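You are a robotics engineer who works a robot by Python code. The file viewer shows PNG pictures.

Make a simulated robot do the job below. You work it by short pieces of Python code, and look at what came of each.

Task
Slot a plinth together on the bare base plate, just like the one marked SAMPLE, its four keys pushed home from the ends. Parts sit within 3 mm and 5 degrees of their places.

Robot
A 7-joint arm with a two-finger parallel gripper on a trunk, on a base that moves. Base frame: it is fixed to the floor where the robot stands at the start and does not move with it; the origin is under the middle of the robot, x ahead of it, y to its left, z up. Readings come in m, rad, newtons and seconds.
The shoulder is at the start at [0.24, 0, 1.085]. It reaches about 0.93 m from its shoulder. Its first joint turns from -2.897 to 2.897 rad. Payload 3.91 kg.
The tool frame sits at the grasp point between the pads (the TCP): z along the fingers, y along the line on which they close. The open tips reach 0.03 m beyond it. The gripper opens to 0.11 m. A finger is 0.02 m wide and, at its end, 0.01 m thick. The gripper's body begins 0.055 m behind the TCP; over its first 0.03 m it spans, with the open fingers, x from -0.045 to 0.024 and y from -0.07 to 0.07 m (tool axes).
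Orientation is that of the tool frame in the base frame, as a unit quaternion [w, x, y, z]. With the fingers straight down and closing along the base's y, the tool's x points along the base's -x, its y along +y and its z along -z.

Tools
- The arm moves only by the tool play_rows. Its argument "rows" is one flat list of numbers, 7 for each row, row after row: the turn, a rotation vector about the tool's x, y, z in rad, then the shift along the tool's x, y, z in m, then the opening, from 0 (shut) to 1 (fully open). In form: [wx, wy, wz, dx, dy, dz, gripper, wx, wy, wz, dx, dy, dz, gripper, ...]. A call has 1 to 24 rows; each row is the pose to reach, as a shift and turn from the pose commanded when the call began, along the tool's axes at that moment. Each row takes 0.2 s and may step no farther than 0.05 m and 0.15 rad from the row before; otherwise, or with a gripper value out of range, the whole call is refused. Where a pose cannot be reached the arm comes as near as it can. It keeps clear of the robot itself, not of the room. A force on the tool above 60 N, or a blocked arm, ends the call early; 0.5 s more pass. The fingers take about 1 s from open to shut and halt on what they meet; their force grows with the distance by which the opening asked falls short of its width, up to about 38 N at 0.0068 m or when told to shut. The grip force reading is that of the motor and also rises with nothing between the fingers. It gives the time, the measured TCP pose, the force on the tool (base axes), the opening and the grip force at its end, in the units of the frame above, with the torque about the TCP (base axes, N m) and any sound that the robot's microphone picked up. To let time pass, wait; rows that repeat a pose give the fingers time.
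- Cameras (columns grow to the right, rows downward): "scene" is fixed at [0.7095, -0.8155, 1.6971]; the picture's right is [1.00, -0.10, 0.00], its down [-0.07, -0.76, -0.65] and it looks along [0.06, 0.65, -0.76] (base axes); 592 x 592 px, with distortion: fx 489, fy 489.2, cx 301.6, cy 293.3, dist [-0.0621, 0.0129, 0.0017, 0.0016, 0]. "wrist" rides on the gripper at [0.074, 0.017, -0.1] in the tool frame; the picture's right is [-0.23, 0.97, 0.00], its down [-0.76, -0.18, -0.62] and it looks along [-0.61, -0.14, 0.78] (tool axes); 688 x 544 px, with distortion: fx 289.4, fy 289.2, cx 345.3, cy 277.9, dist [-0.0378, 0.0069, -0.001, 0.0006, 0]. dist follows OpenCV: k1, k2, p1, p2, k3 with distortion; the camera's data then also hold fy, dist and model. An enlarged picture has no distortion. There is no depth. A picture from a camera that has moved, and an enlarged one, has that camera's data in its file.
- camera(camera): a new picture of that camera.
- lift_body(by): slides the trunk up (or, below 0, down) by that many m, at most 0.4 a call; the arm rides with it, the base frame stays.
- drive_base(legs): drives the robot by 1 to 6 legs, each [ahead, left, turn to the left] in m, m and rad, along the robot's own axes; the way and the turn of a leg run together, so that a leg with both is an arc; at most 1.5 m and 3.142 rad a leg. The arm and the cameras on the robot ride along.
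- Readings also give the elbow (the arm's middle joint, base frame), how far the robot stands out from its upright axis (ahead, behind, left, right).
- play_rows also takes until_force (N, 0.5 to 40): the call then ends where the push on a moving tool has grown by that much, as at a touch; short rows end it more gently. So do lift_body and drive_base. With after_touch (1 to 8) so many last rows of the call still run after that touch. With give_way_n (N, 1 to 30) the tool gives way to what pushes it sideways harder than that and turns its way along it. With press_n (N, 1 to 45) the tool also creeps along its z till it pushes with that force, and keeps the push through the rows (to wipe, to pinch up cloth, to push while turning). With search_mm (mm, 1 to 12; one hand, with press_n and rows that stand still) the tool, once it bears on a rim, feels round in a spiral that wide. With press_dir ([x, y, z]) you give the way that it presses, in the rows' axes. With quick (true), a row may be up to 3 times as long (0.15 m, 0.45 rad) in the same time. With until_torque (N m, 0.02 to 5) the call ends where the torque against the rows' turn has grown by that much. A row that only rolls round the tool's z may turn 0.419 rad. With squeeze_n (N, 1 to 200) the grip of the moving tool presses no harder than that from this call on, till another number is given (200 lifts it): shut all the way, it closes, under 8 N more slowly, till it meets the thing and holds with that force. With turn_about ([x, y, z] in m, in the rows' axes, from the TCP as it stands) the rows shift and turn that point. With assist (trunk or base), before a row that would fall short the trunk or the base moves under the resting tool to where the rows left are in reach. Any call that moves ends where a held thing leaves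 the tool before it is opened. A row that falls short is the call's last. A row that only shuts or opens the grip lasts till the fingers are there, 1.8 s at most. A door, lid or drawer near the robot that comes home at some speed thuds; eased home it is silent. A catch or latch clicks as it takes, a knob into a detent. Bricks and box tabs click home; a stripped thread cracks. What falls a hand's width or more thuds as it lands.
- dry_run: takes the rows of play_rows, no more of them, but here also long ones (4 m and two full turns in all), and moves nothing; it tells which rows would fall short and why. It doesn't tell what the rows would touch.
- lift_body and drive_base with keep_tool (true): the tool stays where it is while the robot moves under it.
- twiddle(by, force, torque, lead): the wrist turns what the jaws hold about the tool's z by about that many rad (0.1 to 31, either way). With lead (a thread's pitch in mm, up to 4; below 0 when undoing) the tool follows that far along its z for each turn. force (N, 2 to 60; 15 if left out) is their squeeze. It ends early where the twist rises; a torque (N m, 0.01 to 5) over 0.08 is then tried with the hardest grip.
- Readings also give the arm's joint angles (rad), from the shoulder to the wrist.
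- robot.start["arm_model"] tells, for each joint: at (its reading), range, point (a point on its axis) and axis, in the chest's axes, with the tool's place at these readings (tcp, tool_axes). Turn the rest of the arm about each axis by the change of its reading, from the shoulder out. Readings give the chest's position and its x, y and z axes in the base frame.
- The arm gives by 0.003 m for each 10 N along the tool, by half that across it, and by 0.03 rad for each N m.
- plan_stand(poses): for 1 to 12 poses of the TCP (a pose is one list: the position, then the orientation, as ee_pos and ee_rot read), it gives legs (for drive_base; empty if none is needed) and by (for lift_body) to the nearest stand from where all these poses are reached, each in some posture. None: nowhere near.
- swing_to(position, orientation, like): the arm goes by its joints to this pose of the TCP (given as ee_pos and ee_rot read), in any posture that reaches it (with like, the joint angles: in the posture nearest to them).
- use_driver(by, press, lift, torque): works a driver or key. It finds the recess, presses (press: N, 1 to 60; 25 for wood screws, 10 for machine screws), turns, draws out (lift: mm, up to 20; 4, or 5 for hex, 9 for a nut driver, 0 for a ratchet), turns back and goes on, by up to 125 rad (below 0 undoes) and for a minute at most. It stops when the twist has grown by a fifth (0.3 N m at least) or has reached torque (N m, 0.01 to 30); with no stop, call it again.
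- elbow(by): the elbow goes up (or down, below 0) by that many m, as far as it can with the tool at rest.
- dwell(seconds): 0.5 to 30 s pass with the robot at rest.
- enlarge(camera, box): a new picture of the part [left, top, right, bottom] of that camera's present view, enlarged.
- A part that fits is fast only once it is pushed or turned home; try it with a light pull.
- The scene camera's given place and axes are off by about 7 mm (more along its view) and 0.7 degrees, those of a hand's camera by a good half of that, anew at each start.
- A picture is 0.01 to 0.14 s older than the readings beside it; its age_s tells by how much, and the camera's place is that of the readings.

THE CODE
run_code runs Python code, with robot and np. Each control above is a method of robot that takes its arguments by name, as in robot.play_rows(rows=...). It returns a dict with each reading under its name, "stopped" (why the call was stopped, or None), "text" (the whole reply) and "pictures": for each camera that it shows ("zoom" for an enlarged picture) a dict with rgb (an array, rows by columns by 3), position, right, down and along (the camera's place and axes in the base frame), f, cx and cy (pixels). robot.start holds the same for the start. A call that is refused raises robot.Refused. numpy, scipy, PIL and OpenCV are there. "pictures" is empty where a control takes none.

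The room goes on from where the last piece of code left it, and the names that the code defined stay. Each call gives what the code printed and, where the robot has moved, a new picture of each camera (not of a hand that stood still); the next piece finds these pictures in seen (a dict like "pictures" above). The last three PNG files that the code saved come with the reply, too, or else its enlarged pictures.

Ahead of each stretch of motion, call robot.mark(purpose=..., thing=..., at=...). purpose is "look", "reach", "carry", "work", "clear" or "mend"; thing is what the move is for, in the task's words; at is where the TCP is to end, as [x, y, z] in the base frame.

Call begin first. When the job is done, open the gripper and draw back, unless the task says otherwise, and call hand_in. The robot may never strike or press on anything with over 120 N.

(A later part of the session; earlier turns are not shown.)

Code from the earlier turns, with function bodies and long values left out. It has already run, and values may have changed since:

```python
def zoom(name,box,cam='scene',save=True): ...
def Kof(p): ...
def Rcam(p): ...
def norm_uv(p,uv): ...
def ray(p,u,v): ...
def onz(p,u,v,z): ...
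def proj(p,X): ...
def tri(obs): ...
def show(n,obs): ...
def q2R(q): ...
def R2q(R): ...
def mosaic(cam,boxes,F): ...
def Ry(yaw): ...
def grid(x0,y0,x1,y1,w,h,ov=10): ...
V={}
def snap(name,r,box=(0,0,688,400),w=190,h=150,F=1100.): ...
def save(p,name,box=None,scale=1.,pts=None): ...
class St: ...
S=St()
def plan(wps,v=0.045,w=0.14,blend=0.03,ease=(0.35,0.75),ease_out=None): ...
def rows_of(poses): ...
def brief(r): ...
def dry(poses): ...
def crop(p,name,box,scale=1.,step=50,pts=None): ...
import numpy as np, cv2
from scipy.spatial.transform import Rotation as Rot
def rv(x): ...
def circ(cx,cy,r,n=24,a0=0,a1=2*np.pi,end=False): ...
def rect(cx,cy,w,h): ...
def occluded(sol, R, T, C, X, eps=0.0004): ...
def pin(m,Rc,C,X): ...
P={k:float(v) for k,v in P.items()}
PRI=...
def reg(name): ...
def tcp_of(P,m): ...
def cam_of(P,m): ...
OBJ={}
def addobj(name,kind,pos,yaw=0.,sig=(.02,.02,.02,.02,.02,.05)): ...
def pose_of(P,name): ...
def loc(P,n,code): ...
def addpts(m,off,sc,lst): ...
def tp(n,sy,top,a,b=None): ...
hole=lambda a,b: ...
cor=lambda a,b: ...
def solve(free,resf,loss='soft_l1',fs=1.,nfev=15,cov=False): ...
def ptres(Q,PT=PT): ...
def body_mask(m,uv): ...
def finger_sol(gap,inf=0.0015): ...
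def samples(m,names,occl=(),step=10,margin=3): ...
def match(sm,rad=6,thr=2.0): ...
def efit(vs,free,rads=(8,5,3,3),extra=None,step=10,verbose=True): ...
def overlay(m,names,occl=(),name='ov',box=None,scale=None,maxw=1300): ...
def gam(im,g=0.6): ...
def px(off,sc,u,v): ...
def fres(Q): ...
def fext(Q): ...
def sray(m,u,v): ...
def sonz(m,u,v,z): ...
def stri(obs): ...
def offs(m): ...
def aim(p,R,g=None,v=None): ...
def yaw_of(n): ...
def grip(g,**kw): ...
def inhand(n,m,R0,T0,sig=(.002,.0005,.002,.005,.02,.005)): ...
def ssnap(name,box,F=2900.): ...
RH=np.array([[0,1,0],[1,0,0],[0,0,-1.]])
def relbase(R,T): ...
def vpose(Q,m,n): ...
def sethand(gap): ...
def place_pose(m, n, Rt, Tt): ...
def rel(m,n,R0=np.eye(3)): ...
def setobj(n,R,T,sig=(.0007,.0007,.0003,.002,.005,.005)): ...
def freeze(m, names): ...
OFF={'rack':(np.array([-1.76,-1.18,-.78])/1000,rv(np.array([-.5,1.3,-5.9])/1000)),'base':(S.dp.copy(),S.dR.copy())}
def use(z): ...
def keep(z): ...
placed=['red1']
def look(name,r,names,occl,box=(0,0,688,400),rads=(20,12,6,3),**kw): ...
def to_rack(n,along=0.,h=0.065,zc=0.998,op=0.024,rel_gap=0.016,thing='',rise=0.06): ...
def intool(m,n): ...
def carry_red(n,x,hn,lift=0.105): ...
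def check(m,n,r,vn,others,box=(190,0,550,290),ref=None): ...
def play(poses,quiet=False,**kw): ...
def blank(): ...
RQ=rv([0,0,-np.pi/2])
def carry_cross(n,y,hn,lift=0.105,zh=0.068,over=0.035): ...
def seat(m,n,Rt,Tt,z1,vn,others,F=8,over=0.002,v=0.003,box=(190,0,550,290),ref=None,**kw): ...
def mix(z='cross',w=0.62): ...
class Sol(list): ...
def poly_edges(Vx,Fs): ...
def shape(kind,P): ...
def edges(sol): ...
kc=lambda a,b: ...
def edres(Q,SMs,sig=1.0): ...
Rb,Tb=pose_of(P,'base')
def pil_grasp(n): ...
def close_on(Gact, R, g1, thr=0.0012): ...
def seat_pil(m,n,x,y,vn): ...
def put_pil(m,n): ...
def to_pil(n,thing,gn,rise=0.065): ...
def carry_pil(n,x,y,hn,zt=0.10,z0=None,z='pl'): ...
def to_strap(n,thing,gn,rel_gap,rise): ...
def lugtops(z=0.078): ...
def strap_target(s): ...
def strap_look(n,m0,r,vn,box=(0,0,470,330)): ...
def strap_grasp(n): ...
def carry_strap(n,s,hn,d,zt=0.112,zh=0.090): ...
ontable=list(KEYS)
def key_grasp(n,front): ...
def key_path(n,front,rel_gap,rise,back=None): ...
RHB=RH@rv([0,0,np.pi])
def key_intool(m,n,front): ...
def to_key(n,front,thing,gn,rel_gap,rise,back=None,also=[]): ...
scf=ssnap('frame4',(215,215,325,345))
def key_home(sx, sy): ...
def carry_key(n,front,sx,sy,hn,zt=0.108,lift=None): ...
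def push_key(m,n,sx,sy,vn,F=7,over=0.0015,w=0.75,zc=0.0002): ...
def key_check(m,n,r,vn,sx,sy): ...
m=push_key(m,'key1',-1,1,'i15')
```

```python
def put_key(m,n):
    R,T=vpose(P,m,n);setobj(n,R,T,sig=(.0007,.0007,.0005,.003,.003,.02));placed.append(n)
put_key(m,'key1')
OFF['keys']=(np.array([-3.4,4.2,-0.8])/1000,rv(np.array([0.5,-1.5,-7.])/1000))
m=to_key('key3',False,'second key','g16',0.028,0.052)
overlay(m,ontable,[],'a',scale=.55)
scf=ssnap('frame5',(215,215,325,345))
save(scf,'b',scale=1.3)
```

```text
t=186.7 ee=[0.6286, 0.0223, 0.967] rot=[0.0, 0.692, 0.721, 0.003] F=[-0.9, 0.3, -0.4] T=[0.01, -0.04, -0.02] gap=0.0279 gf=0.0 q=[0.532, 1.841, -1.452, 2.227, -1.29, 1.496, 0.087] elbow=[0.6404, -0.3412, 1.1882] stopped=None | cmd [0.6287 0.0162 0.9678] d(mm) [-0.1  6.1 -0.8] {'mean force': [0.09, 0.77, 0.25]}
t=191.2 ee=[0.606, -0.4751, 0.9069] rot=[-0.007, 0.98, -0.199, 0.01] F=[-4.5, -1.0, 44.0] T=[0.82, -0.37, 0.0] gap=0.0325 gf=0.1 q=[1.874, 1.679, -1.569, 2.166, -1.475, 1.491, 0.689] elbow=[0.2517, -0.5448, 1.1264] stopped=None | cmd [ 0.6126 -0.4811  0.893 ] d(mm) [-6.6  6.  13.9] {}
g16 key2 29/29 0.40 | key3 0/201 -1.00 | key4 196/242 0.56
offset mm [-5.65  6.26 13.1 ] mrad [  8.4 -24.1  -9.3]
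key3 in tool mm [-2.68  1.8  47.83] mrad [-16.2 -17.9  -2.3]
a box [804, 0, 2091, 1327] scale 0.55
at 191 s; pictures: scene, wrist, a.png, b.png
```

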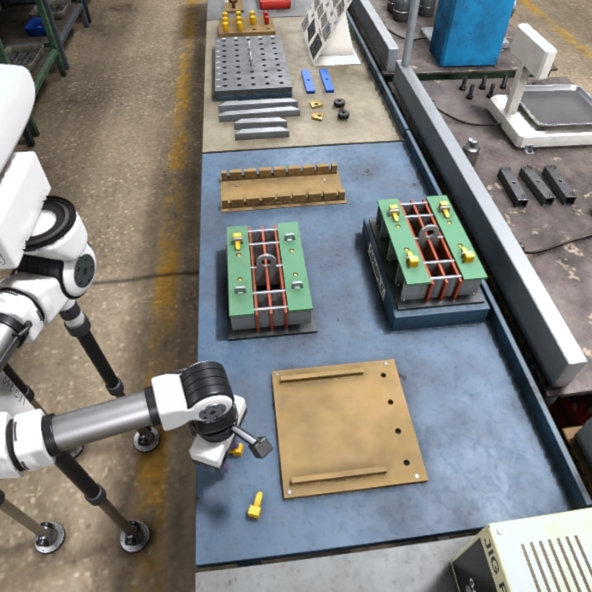

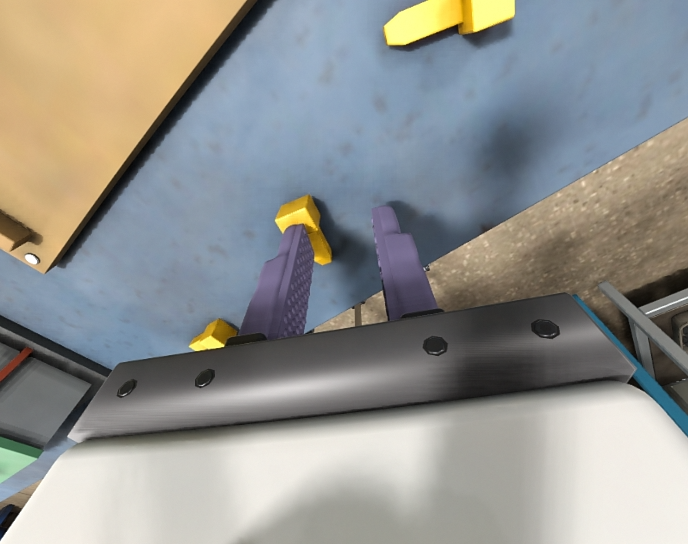

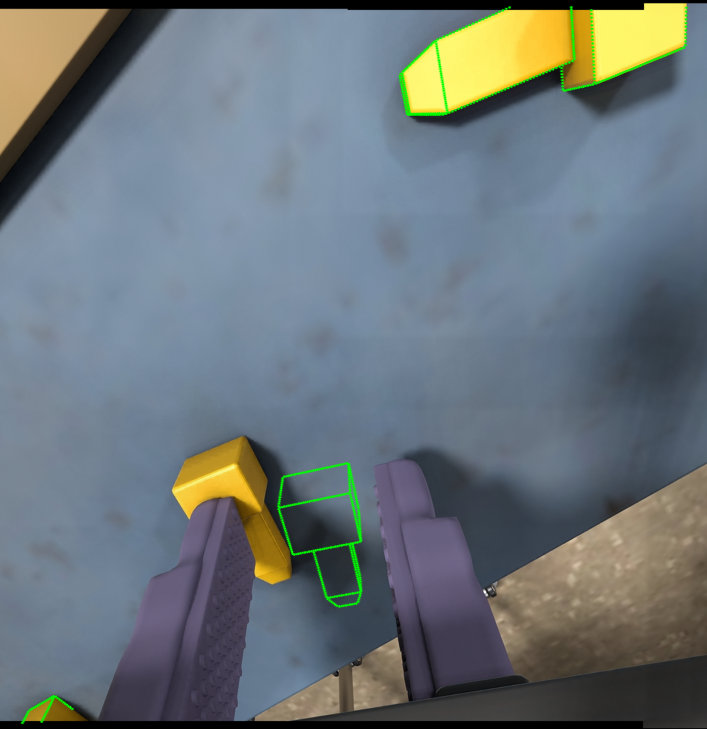

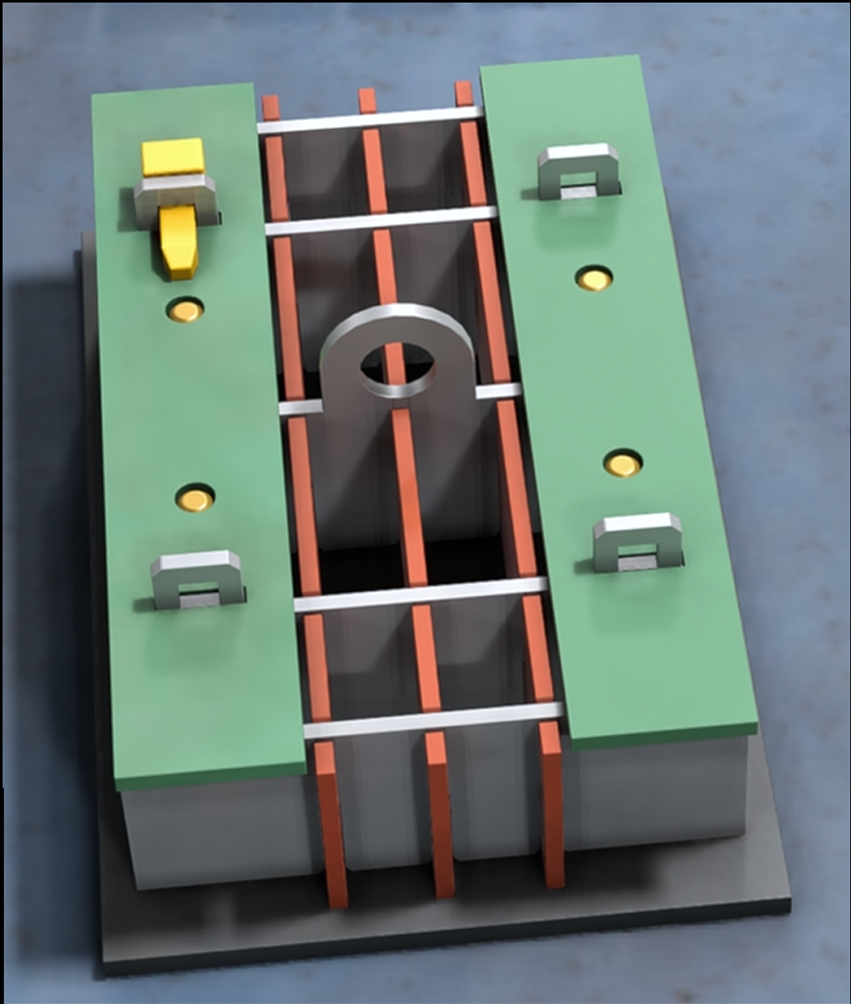

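```python
robot.mark(purpose='mend',thing='second key',at=list(S.p+[0,0,0.03]))
r=play(plan([(S.p+[0,0,0.03],None,0.034,0.015)]))
m=snap('g16b',r,box=(0,0,688,330));reg('g16b')
efit([(m,['key2','key4'],[])],['g16b'],rads=(20,12,6,3),step=6);offs(m)
sk=ssnap('k3',(190,410,292,512))
save(m,'a',(900,500,1800,1300),1);save(sk,'b',scale=1.4)
```

```text
t=192.5 ee=[0.6084, -0.4757, 0.9228] rot=[-0.001, 0.98, -0.199, 0.001] F=[0.3, -0.1, 0.8] T=[-0.02, -0.01, 0.01] gap=0.0330 gf=0.1 q=[1.868, 1.712, -1.534, 2.159, -1.433, 1.52, 0.691] elbow=[0.2524, -0.5452, 1.1394] stopped=None | cmd [ 0.6126 -0.4811  0.923 ] d(mm) [-4.2  5.4 -0.2] {}
g16b key2 69/78 0.54 | key4 220/269 0.53
offset mm [-3.96  5.94 -1.46] mrad [ 2.5 -3.6 -8.6]
at 192 s; pictures: scene, wrist, a.png, b.png
```

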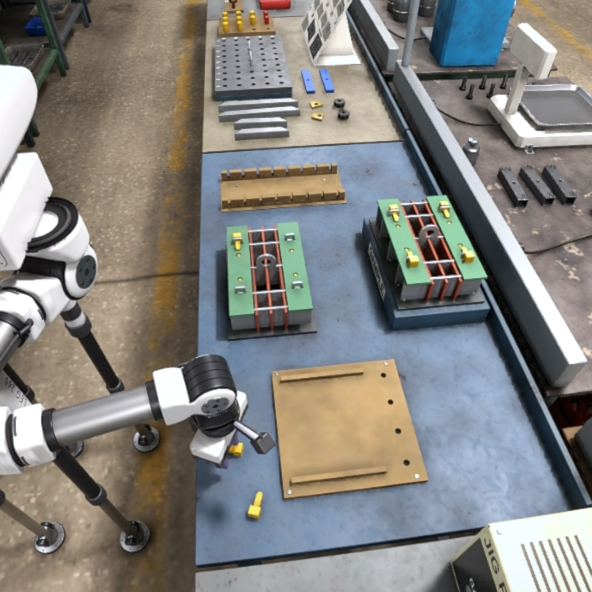

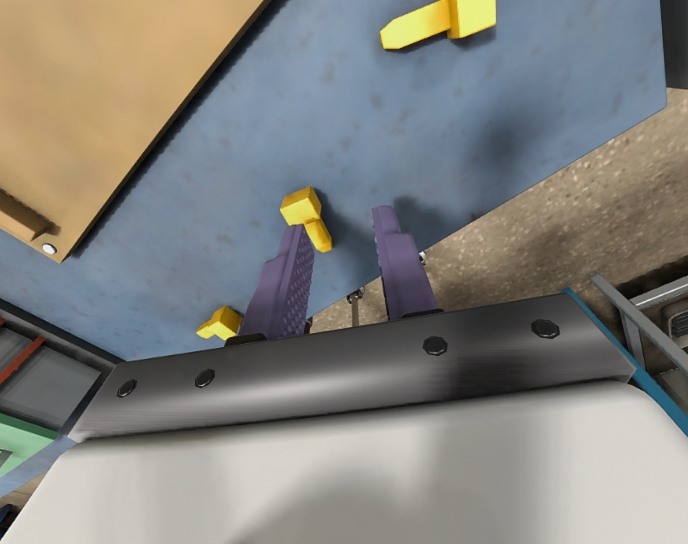

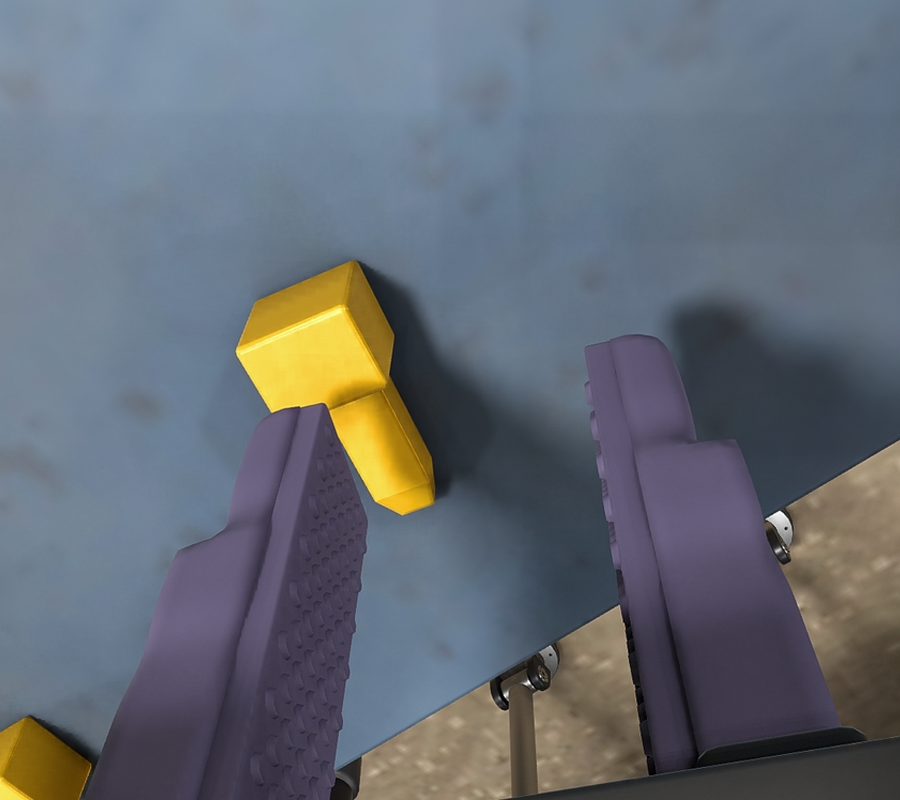

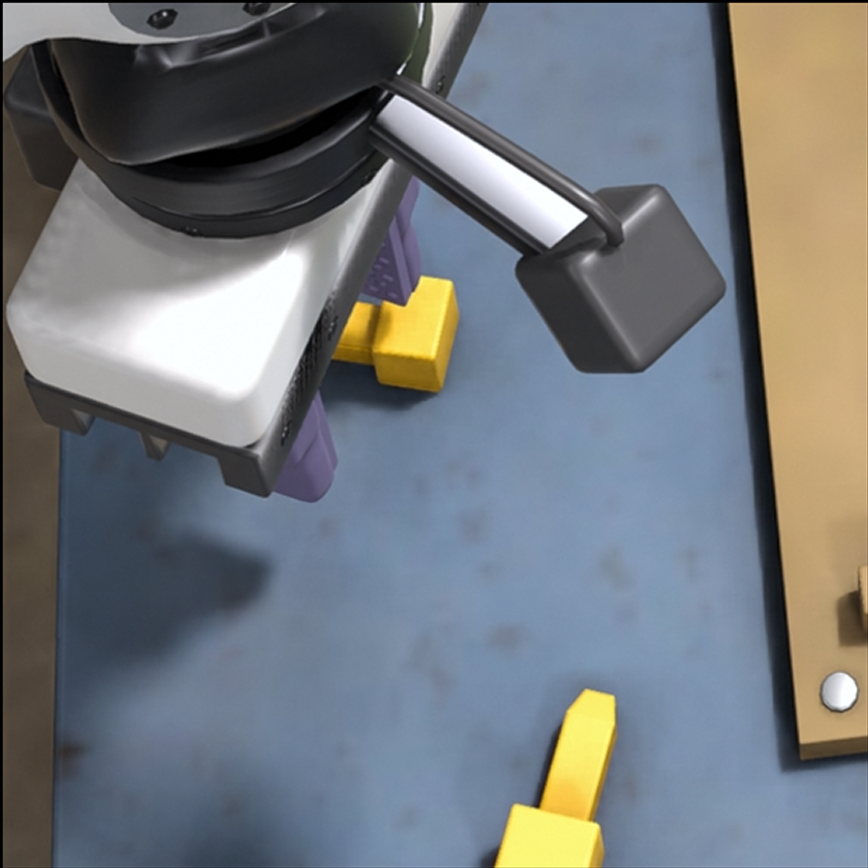

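```python
pts=[(m,'key3',kc(1,-1),px((900,500),1,237,351)),(m,'key3',kc(-1,-1),px((900,500),1,342,307)),(m,'key3',kc(-1,1),px((900,500),1,387,388)),(m,'key3',(lambda P:(-P['kw']/2,-P['kl']/2,0)),px((900,500),1,356,261)),(m,'key3',(lambda P:(0,P['kl']/2+P['ksl'],P['kth'])),px((900,500),1,418,508))]
PRI['key3']=(P['key3'].copy(),np.array([.05,.05,.0003,.001,.001,1]))
e=solve(['key3'],lambda Q:ptres(Q,pts));print(np.round(e,1),P['key3'],np.degrees(yaw_of('key3')))
efit([(m,['key3'],[])],['key3'],rads=(6,3,3),step=5);print(P['key3'],np.degrees(yaw_of('key3')))
overlay(m,['key3'],[],'a');overlay(sk,['key3'],[],'b')
```

```text
[-2.4  0.5  1.4 -0.9  0.5  0.4 -0.5 -0.9  0.1  1.7] [ 0.6245 -0.458   0.8581 -0.0002  0.0001  0.1395] 76.8626917613664
g16b key3 193/209 0.42
[ 0.6246 -0.4582  0.858  -0.0003 -0.0002  0.1406] 76.92943477375825
a box [1094, 719, 1375, 1054] scale 2.5
b box [141, 153, 366, 319] scale 2.5
at 192 s; pictures: a.png, b.png
```

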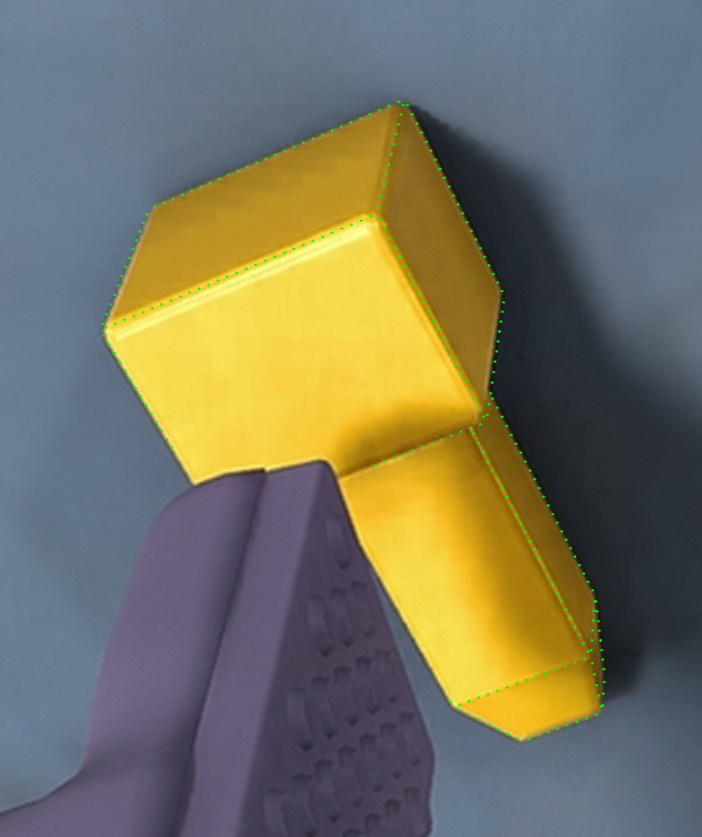

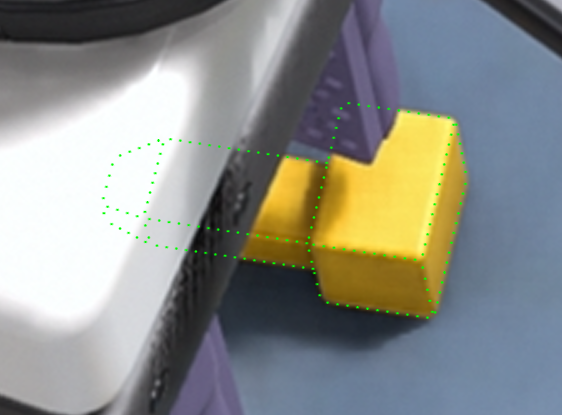

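```python
G,RK_=key_grasp('key3',False);mix('keys',.7)
robot.mark(purpose='reach',thing=S.thing,at=list(G))
ps=plan([aim([G[0],G[1],S.p[2]+S.dp[2]],RK_,0.034,0.008),aim(G,RK_,0.034,0.008)],blend=0.008,ease=(0.6,),ease_out=(0.6,))
r=play(ps,until_force=6)
m=snap('g16c',r,box=(0,0,688,330));reg('g16c')
efit([(m,ontable,[])],['g16c'],rads=(20,12,6,3),step=6);offs(m)
S.ih=key_intool(m,'key3',False)
overlay(m,['key3'],[],'a',box=(1100,750,1700,1250))
```

```text
t=195.0 ee=[0.6292, -0.46, 0.8916] rot=[0.0, 0.993, -0.114, 0.0] F=[-0.6, 0.1, -0.3] T=[0.02, -0.03, -0.02] gap=0.0330 gf=0.1 q=[1.792, 1.665, -1.595, 2.152, -1.506, 1.497, 0.586] elbow=[0.2759, -0.5494, 1.1199] stopped=None | cmd [ 0.6329 -0.4646  0.8933] d(mm) [-3.7  4.6 -1.7] {}
g16c key2 4/5 1.20 | key3 183/209 0.59 | key4 452/486 0.58
offset mm [-4.47  5.67 -1.81] mrad [  3.9  -5.2 -10.1]
key3 in tool mm [-4.03  0.19 33.44] mrad [-2.7 -1.4 -2. ]
a box [1100, 750, 1700, 1250] scale 2.167
at 195 s; pictures: scene, wrist, a.png
```

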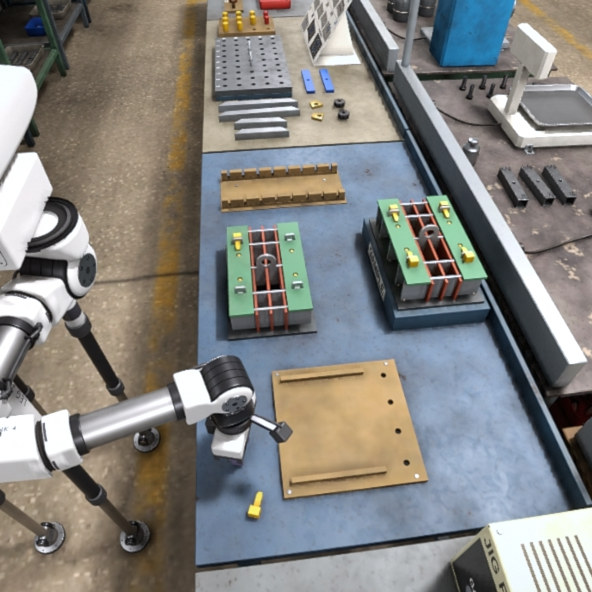

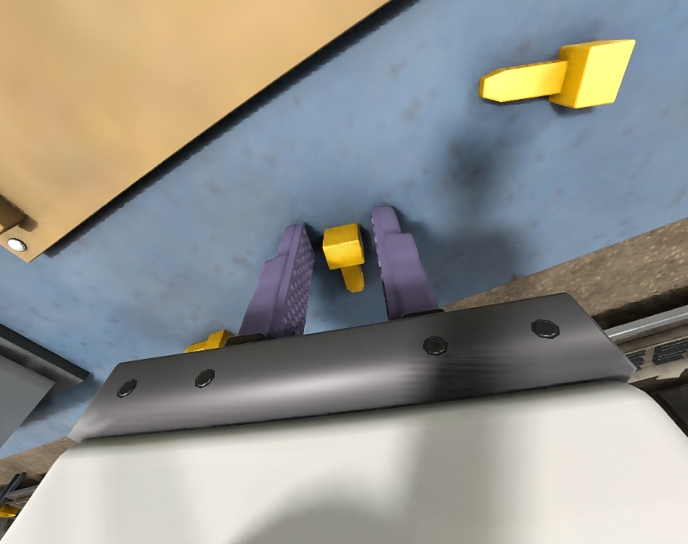

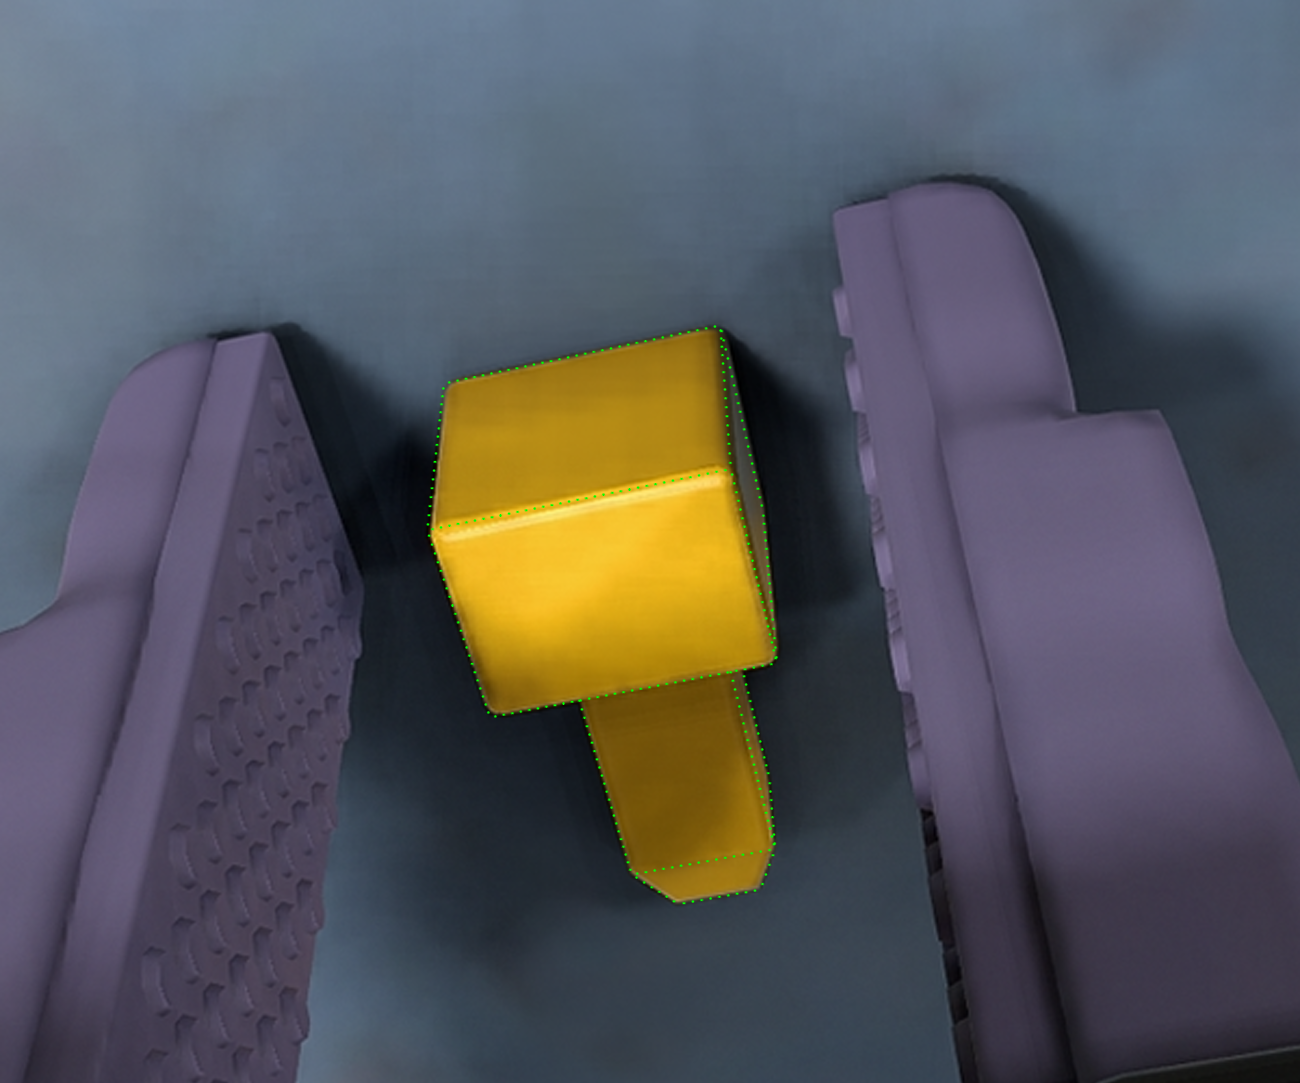

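```python
def carry_key(n,front,sx,sy,hn,zt=0.115,lift=None,v=0.036):
    want=np.array([0.0063 if front else -0.0047,0,0.0337]);d=S.ih[1]-want
    Rt=S.dR@S.R
    if abs(d[0])>0.0009 or abs(d[1])>0.0012 or abs(d[2])>0.0015:
        p=S.p+Rt@d;r=play([(p,S.R.copy(),0.026/0.11),(p,S.R.copy(),0.)]);ih=want
    else:
        r=grip(0.);ih=S.ih[1]*[1,0,1]
    assert 0.014<r['finger_gap']<0.020
    ontable.remove(n)
    c,Rk=key_home(sx,sy);S.Rrel=Rk;RB=Ry(-np.pi/2+yaw_of('base'))
    D=Tb+Rb@c-RB@ih;Hv=D+Rb@[0,sy*0.035,0.005]
    robot.mark(purpose='carry',thing=S.thing,at=list(Hv))
    ztop=Tb[2]+zt+ih[2]
    up=(np.r_[S.p[:2],ztop-S.dp[2] if lift is None else S.p[2]+lift],S.R.copy(),0,0.04);use('pl')
    ps=plan([up,aim([Hv[0],Hv[1],ztop],RB,0,v),aim(Hv,RB,0,0.016)],blend=[0.04,0.022])
    print(len(ps))
    r=play(ps)
    m=snap(hn,r,box=(0,0,688,340));reg(hn)
    k=inhand(n,m,RH if front else RHB,ih,sig=(.0015,.0003,.0015,.003,.01,.003))
    efit([(m,['base']+placed,[n])],[hn],rads=(20,12,6,3),verbose=False)
    efit([(m,[n],placed)],[k],rads=(16,10,6,3),verbose=False,step=5)
    efit([(m,['base',n]+placed,[])],[hn,k],rads=(4,3,3),step=6)
    print(P[k],S.sd[k]);offs(m);rel(m,n,Rk);print('home',c*1000);return m
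efit([(scf,['lug1','lug2','strap1','key1'],[n for n in placed if n not in('lug1','lug2','strap1','key1')]),(V['i15'],['lug1','strap1'],[n for n in placed if n not in('lug1','strap1')])],['lug1','lug2','strap1','key1'],rads=(4,3,3),step=6)
for n in ['lug1','lug2','strap1','key1']: rel(scf,n,RQ if n[:3]=='lug' else (rv([0,0,np.pi]) if n=='key1' else np.eye(3)))
OFF['pl']=(np.array([-0.4,4.6,-1.2])/1000,rv(np.array([2.5,-1.5,-7.5])/1000))
m=carry_key('key3',False,1,1,'h16')
overlay(m,['base','key3']+placed,[],'a',box=(900,650,1800,1350))
```

```text
scene_frame5 lug1 166/209 0.30 | lug2 175/207 0.24 | strap1 224/250 0.11 | key1 26/65 0.38
i15 lug1 284/308 0.39 | strap1 101/101 0.06
lug1 rel base mm [-0.33 75.44  0.33] mrad [ 3.9 -0.1 -0. ]
lug2 rel base mm [  0.13 -74.76   0.37] mrad [-0.6 -1.   0.4]
strap1 rel base mm [-59.73   0.44  60.25] mrad [ 0.8 -0.4  0.7]
key1 rel base mm [-59.89  84.73  66.36] mrad [ 1.6 -3.3 -3.4]
t=196.0 ee=[0.6293, -0.4602, 0.8916] rot=[0.0, 0.993, -0.114, 0.0] F=[-0.4, 0.2, -0.4] T=[-0.01, 0.01, -0.01] gap=0.0168 gf=38.3 q=[1.792, 1.665, -1.595, 2.152, -1.506, 1.497, 0.585] elbow=[0.2759, -0.5494, 1.1199] stopped=None | cmd [ 0.6329 -0.4646  0.8933] d(mm) [-3.6  4.4 -1.7] {'mean force': [0.27, -0.11, 0.02]}
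22
t=200.8 ee=[0.746, 0.0591, 0.9711] rot=[-0.001, 0.693, 0.721, 0.0] F=[0.9, 0.6, 0.8] T=[-0.01, 0.0, 0.02] gap=0.0168 gf=38.4 q=[0.382, 1.789, -1.518, 1.81, -1.344, 1.567, -0.176] elbow=[0.6626, -0.2949, 1.1656] stopped=None | cmd [0.7468 0.0557 0.9715] d(mm) [-0.8  3.4 -0.4] {}
h16 base 97/99 0.59 | key3 71/73 0.16 | red1 252/264 0.14 | red2 183/186 0.23 | red3 106/106 0.43 | lug1 125/131 0.65 | plain2 183/184 0.64 | pil3 3/3 2.09 | strap2 96/98 0.32 | strap1 129/130 0.43 | key1 142/142 0.63
[-0.0042  0.      0.0334  0.0004  0.0025 -0.0011] [0.0002 0.0001 0.0004 0.0029 0.0031 0.0028]
offset mm [-0.1   3.09 -0.96] mrad [  6.6  -0.4 -10.1]
key3 rel base mm [ 59.87 118.14  71.29] mrad [ 6.4  1.3 -1.5]
home [59.6638 84.6639 66.    ]
a box [900, 650, 1800, 1350] scale 1.444
at 201 s; pictures: scene, wrist, a.png
```

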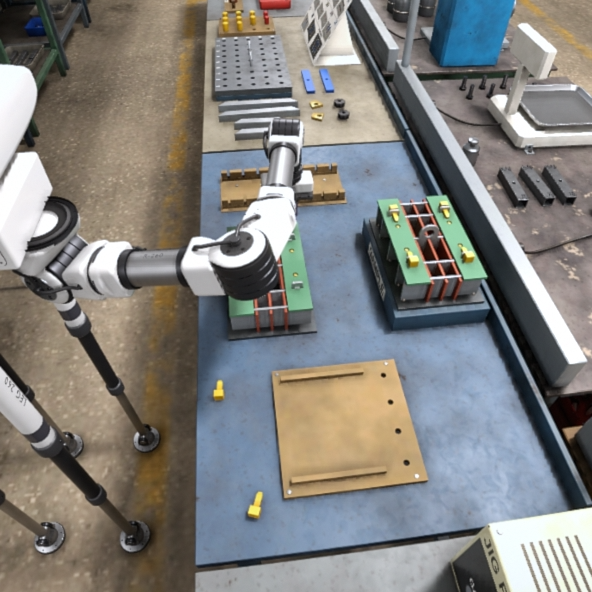

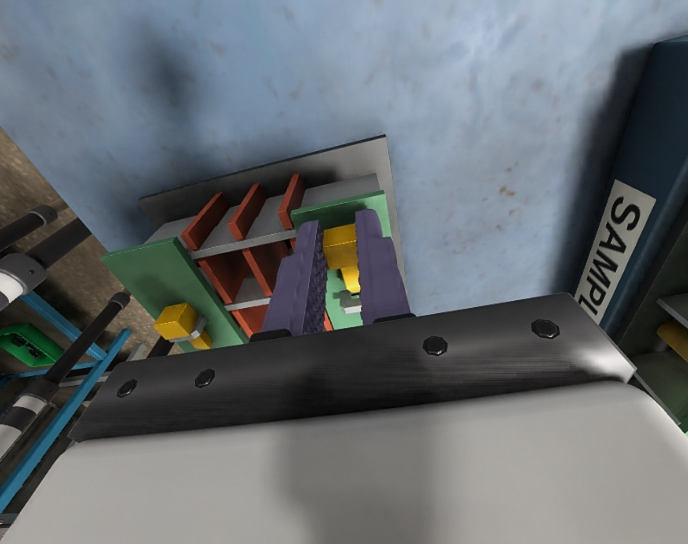

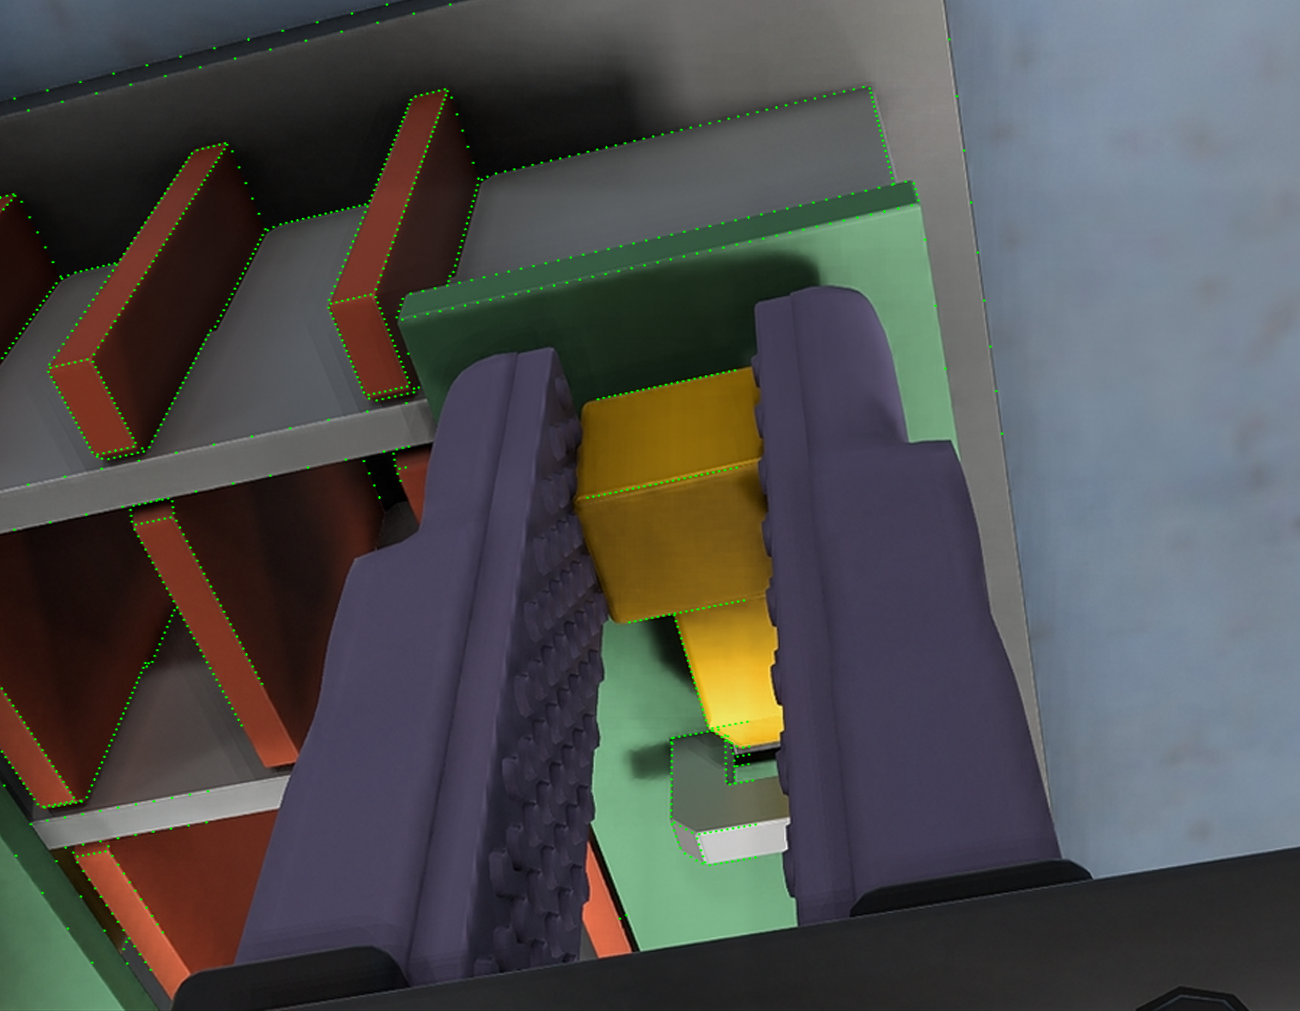

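```python
m=push_key(m,'key3',1,1,'i16',zc=0.0004,w=0.85)
overlay(m,['base','key3']+placed,[],'a',box=(900,650,1800,1350),scale=1.1)
```

```text
t=203.4 ee=[0.746, 0.0249, 0.9662] rot=[0.0, 0.693, 0.721, 0.001] F=[3.7, 3.4, 2.7] T=[0.02, -0.09, 0.04] gap=0.0168 gf=37.8 q=[0.476, 1.784, -1.513, 1.876, -1.354, 1.559, -0.206] elbow=[0.652, -0.3267, 1.166] stopped=None | cmd [0.7481 0.0205 0.9666] d(mm) [-2.1  4.4 -0.4] {}
i16 base 100/105 0.55 | key3 66/69 0.17 | red1 315/346 0.47 | red2 284/294 0.39 | red3 183/187 0.59 | lug1 150/151 0.38 | plain2 93/97 0.98 | pil1 2/2 1.44 | pil3 13/16 0.60 | strap2 99/100 0.22 | strap1 158/171 0.33 | key1 215/220 1.11
in hand [-0.0042 -0.      0.0335  0.0007  0.0002 -0.0018]
key3 rel base mm [59.2  84.31 66.21] mrad [-0.8 -5.1  1.5]
home [59.6638 84.6639 66.    ]
a box [900, 650, 1800, 1350] scale 1.1
at 203 s; pictures: scene, wrist, a.png
```

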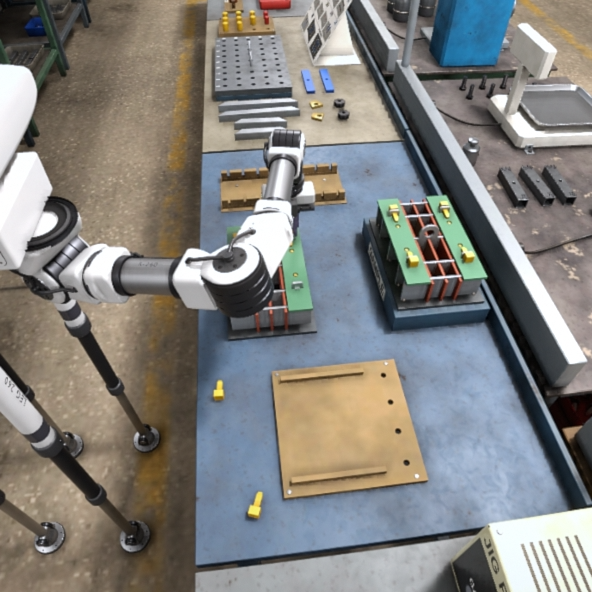

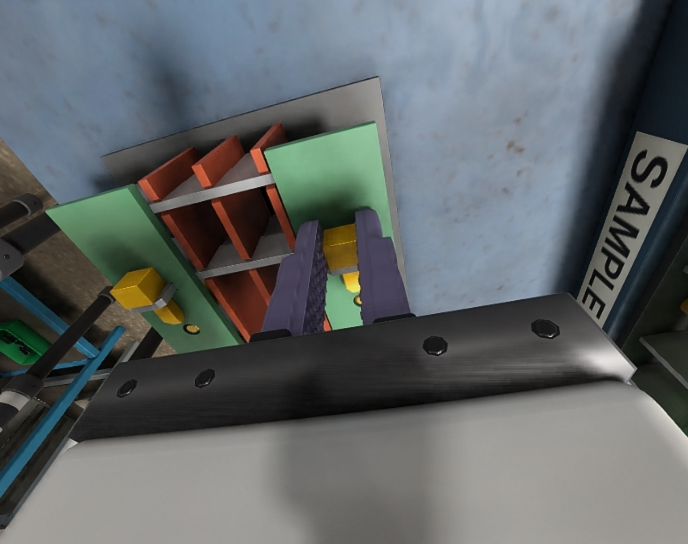

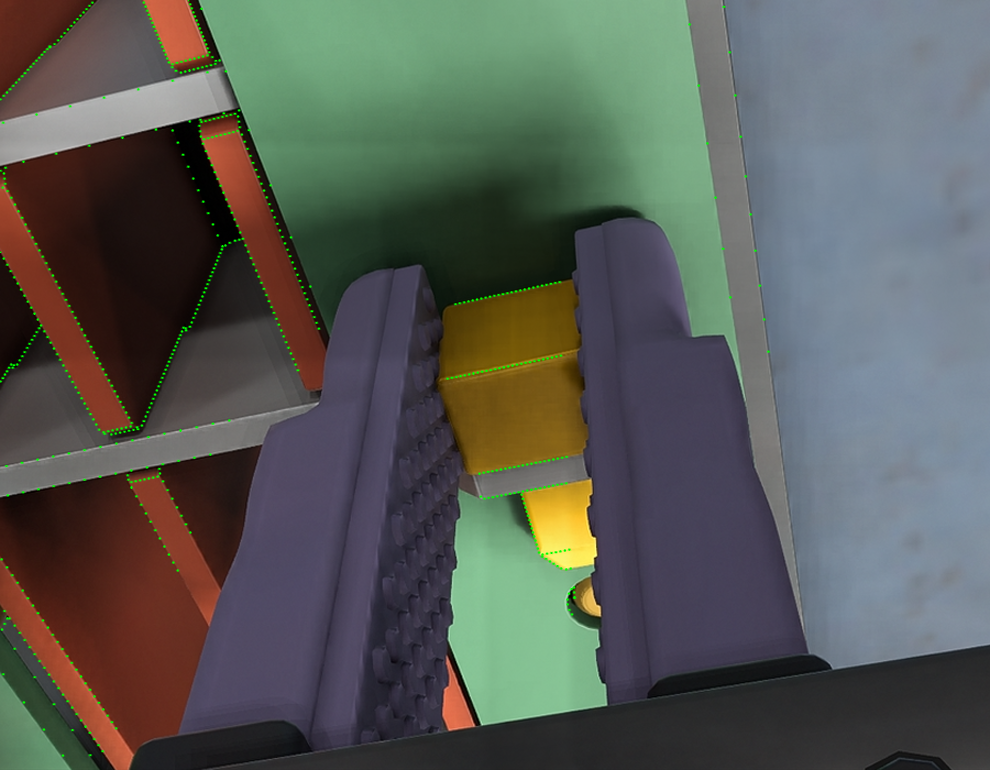

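```python
put_key(m,'key3')
def above_key(n,front,thing,gn,rise,zfar=None):
    robot.mark(purpose='clear',thing=S.thing,at=list(S.p+[0,0,rise]))
    grip(0.028)
    cur=S.p.copy();G,RK_=key_grasp(n,front);use('keys');S.thing=thing
    robot.mark(purpose='reach',thing=thing,at=list(G))
    top=cur+[0,0,rise]
    ps=plan([(top,None,0.028,0.035),aim([G[0],G[1],zfar or top[2]-0.02],RK_,0.034,0.04),aim(G+[0,0,0.028],RK_,0.034,0.028)],blend=[0.025,0.04])
    r=play(ps)
    m=snap(gn,r,box=(0,0,688,330));reg(gn)
    efit([(m,ontable,[])],[gn],rads=(20,12,6,3),step=6);offs(m)
    S.ih=key_intool(m,n,front);return m
def down_key(n,front,gn):
    G,RK_=key_grasp(n,front);mix('keys',.75)
    r=play(plan([aim(G,RK_,0.034,0.005)],ease=(),ease_out=(0.6,)),until_force=6)
    m=snap(gn,r,box=(100,0,600,330));reg(gn)
    efit([(m,ontable,[])],[gn],rads=(20,12,6,3),step=6);offs(m)
    S.ih=key_intool(m,n,front);return m
OFF['keys']=(np.array([-4.4,5.2,-1.2])/1000,rv(np.array([2.5,-3.5,-8.])/1000))
m=above_key('key4',True,'third key','g17',0.056)
overlay(m,['key4'],[],'a',box=(1000,500,1700,1200),scale=1.2)
```

```text
t=204.6 ee=[0.7461, 0.0249, 0.9661] rot=[-0.001, 0.693, 0.721, 0.001] F=[-0.6, -0.1, -0.2] T=[0.0, 0.01, -0.02] gap=0.0279 gf=0.1 q=[0.475, 1.784, -1.513, 1.874, -1.353, 1.56, -0.208] elbow=[0.6506, -0.322, 1.1658] stopped=None | cmd [0.7481 0.0205 0.9666] d(mm) [-2.   4.4 -0.5] {'mean force': [0.0, 0.42, 0.48]}
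t=209.4 ee=[0.6482, -0.5754, 0.9187] rot=[-0.002, 0.805, 0.593, 0.0] F=[0.2, -0.6, -1.1] T=[0.0, -0.01, 0.0] gap=0.0340 gf=0.1 q=[1.768, 1.632, -1.534, 1.803, -1.499, 1.595, -1.232] elbow=[0.2877, -0.5531, 1.1121] stopped=None | cmd [ 0.6539 -0.58    0.9213] d(mm) [-5.7  4.6 -2.6] {}
g17 key4 234/265 0.33
offset mm [-5.57  4.74 -3.67] mrad [ 5.8 -1.5 -6.1]
key4 in tool mm [ 6.93  1.17 59.55] mrad [-2.8 -2.7  2. ]
a box [1000, 500, 1700, 1200] scale 1.2
at 209 s; pictures: scene, wrist, a.png
```

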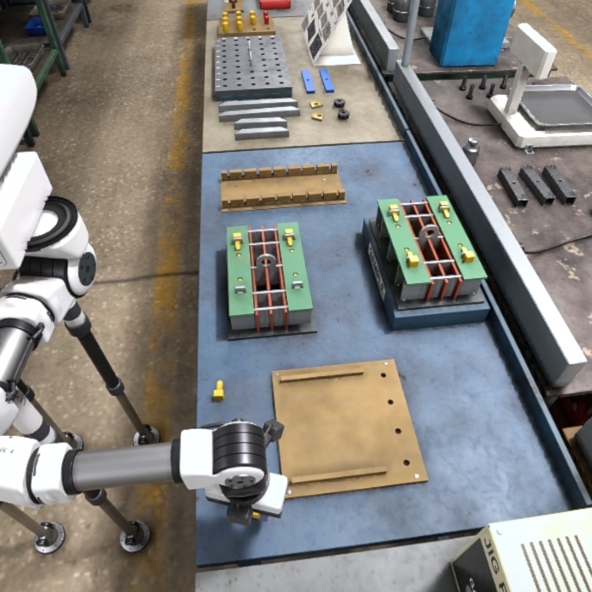

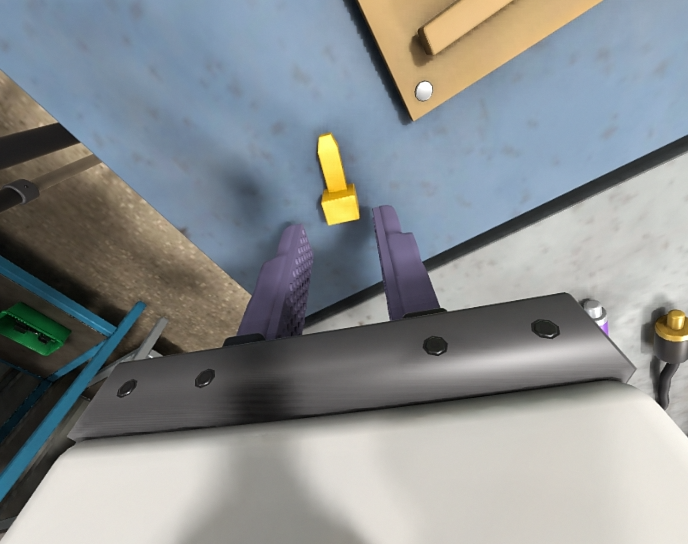

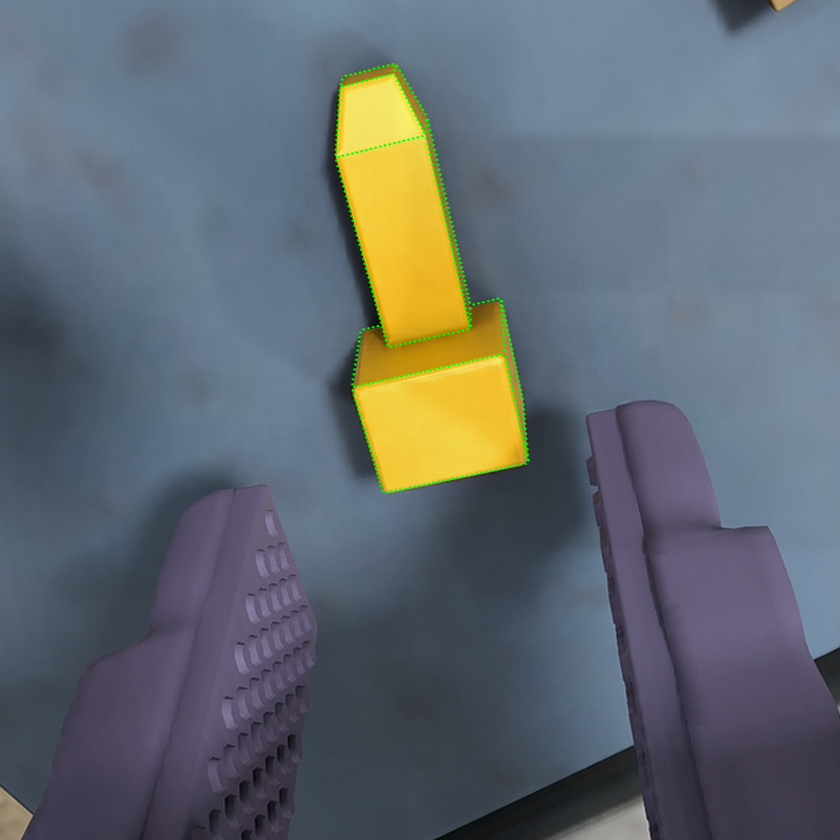

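```python
m=down_key('key4',True,'g17b')
assert not S.r['stopped'] and abs(S.ih[1][0]-.0063)<.003 and abs(S.ih[1][1])<.003
OFF['pl']=(np.array([-1.6,4.3,-1.2])/1000,rv(np.array([2.,-1.5,-7.5])/1000))
m=carry_key('key4',True,1,-1,'h17',zt=0.10)
overlay(m,['base','key4']+placed,[],'a',box=(900,200,1800,1200),scale=1.1)
```

```text
t=210.9 ee=[0.6493, -0.5737, 0.8932] rot=[0.004, 0.806, 0.592, -0.001] F=[0.6, 0.4, -0.8] T=[0.05, 0.03, 0.0] gap=0.0340 gf=0.0 q=[1.768, 1.604, -1.573, 1.813, -1.546, 1.557, -1.223] elbow=[0.2866, -0.5567, 1.0994] stopped=None | cmd [ 0.6548 -0.5796  0.8952] d(mm) [-5.5  5.9 -2. ] {}
g17b key4 274/304 0.36
offset mm [-4.9   4.79 -2.05] mrad [-2.1 -6.8 -5.4]
key4 in tool mm [ 6.43 -0.61 34.97] mrad [6.8 5.1 1.1]
t=211.7 ee=[0.6494, -0.5737, 0.893] rot=[0.005, 0.806, 0.592, 0.0] F=[0.8, -1.3, 0.3] T=[-0.03, 0.03, -0.01] gap=0.0168 gf=38.2 q=[1.768, 1.604, -1.574, 1.813, -1.546, 1.557, -1.223] elbow=[0.2866, -0.5567, 1.0994] stopped=None | cmd [ 0.6548 -0.5796  0.8952] d(mm) [-5.4  5.9 -2.2] {'mean force': [0.09, -0.13, -0.08]}
17
t=215.5 ee=[0.7552, -0.1905, 0.9724] rot=[-0.001, 0.693, 0.721, 0.001] F=[0.2, 0.5, -0.6] T=[0.0, 0.04, -0.03] gap=0.0168 gf=37.6 q=[1.03, 1.812, -1.482, 2.028, -1.314, 1.543, -0.607] elbow=[0.5325, -0.4767, 1.177] stopped=None | cmd [ 0.7586 -0.1931  0.9729] d(mm) [-3.4  2.6 -0.5] {}
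h17 base 50/50 0.30 | key4 229/248 0.26 | red1 257/271 0.23 | red2 287/302 0.61 | red3 191/198 0.57 | eye 3/3 0.53 | lug2 378/444 0.46 | plain1 59/59 0.44 | pil2 35/60 0.90 | pil4 38/44 0.94 | strap2 108/139 0.67 | strap1 179/191 1.09
[ 0.0064 -0.0001  0.0345  0.0032 -0.0086 -0.0037] [0.0001 0.     0.0002 0.0025 0.0042 0.0017]
offset mm [-2.77  2.99 -1.01] mrad [ 4.5 -2.4 -7.8]
key4 rel base mm [  58.74 -120.45   71.65] mrad [-6.4  2.2  3.5]
home [ 60.0623 -84.194   66.    ]
a box [900, 200, 1800, 1200] scale 1.1
at 215 s; pictures: scene, wrist, a.png
```

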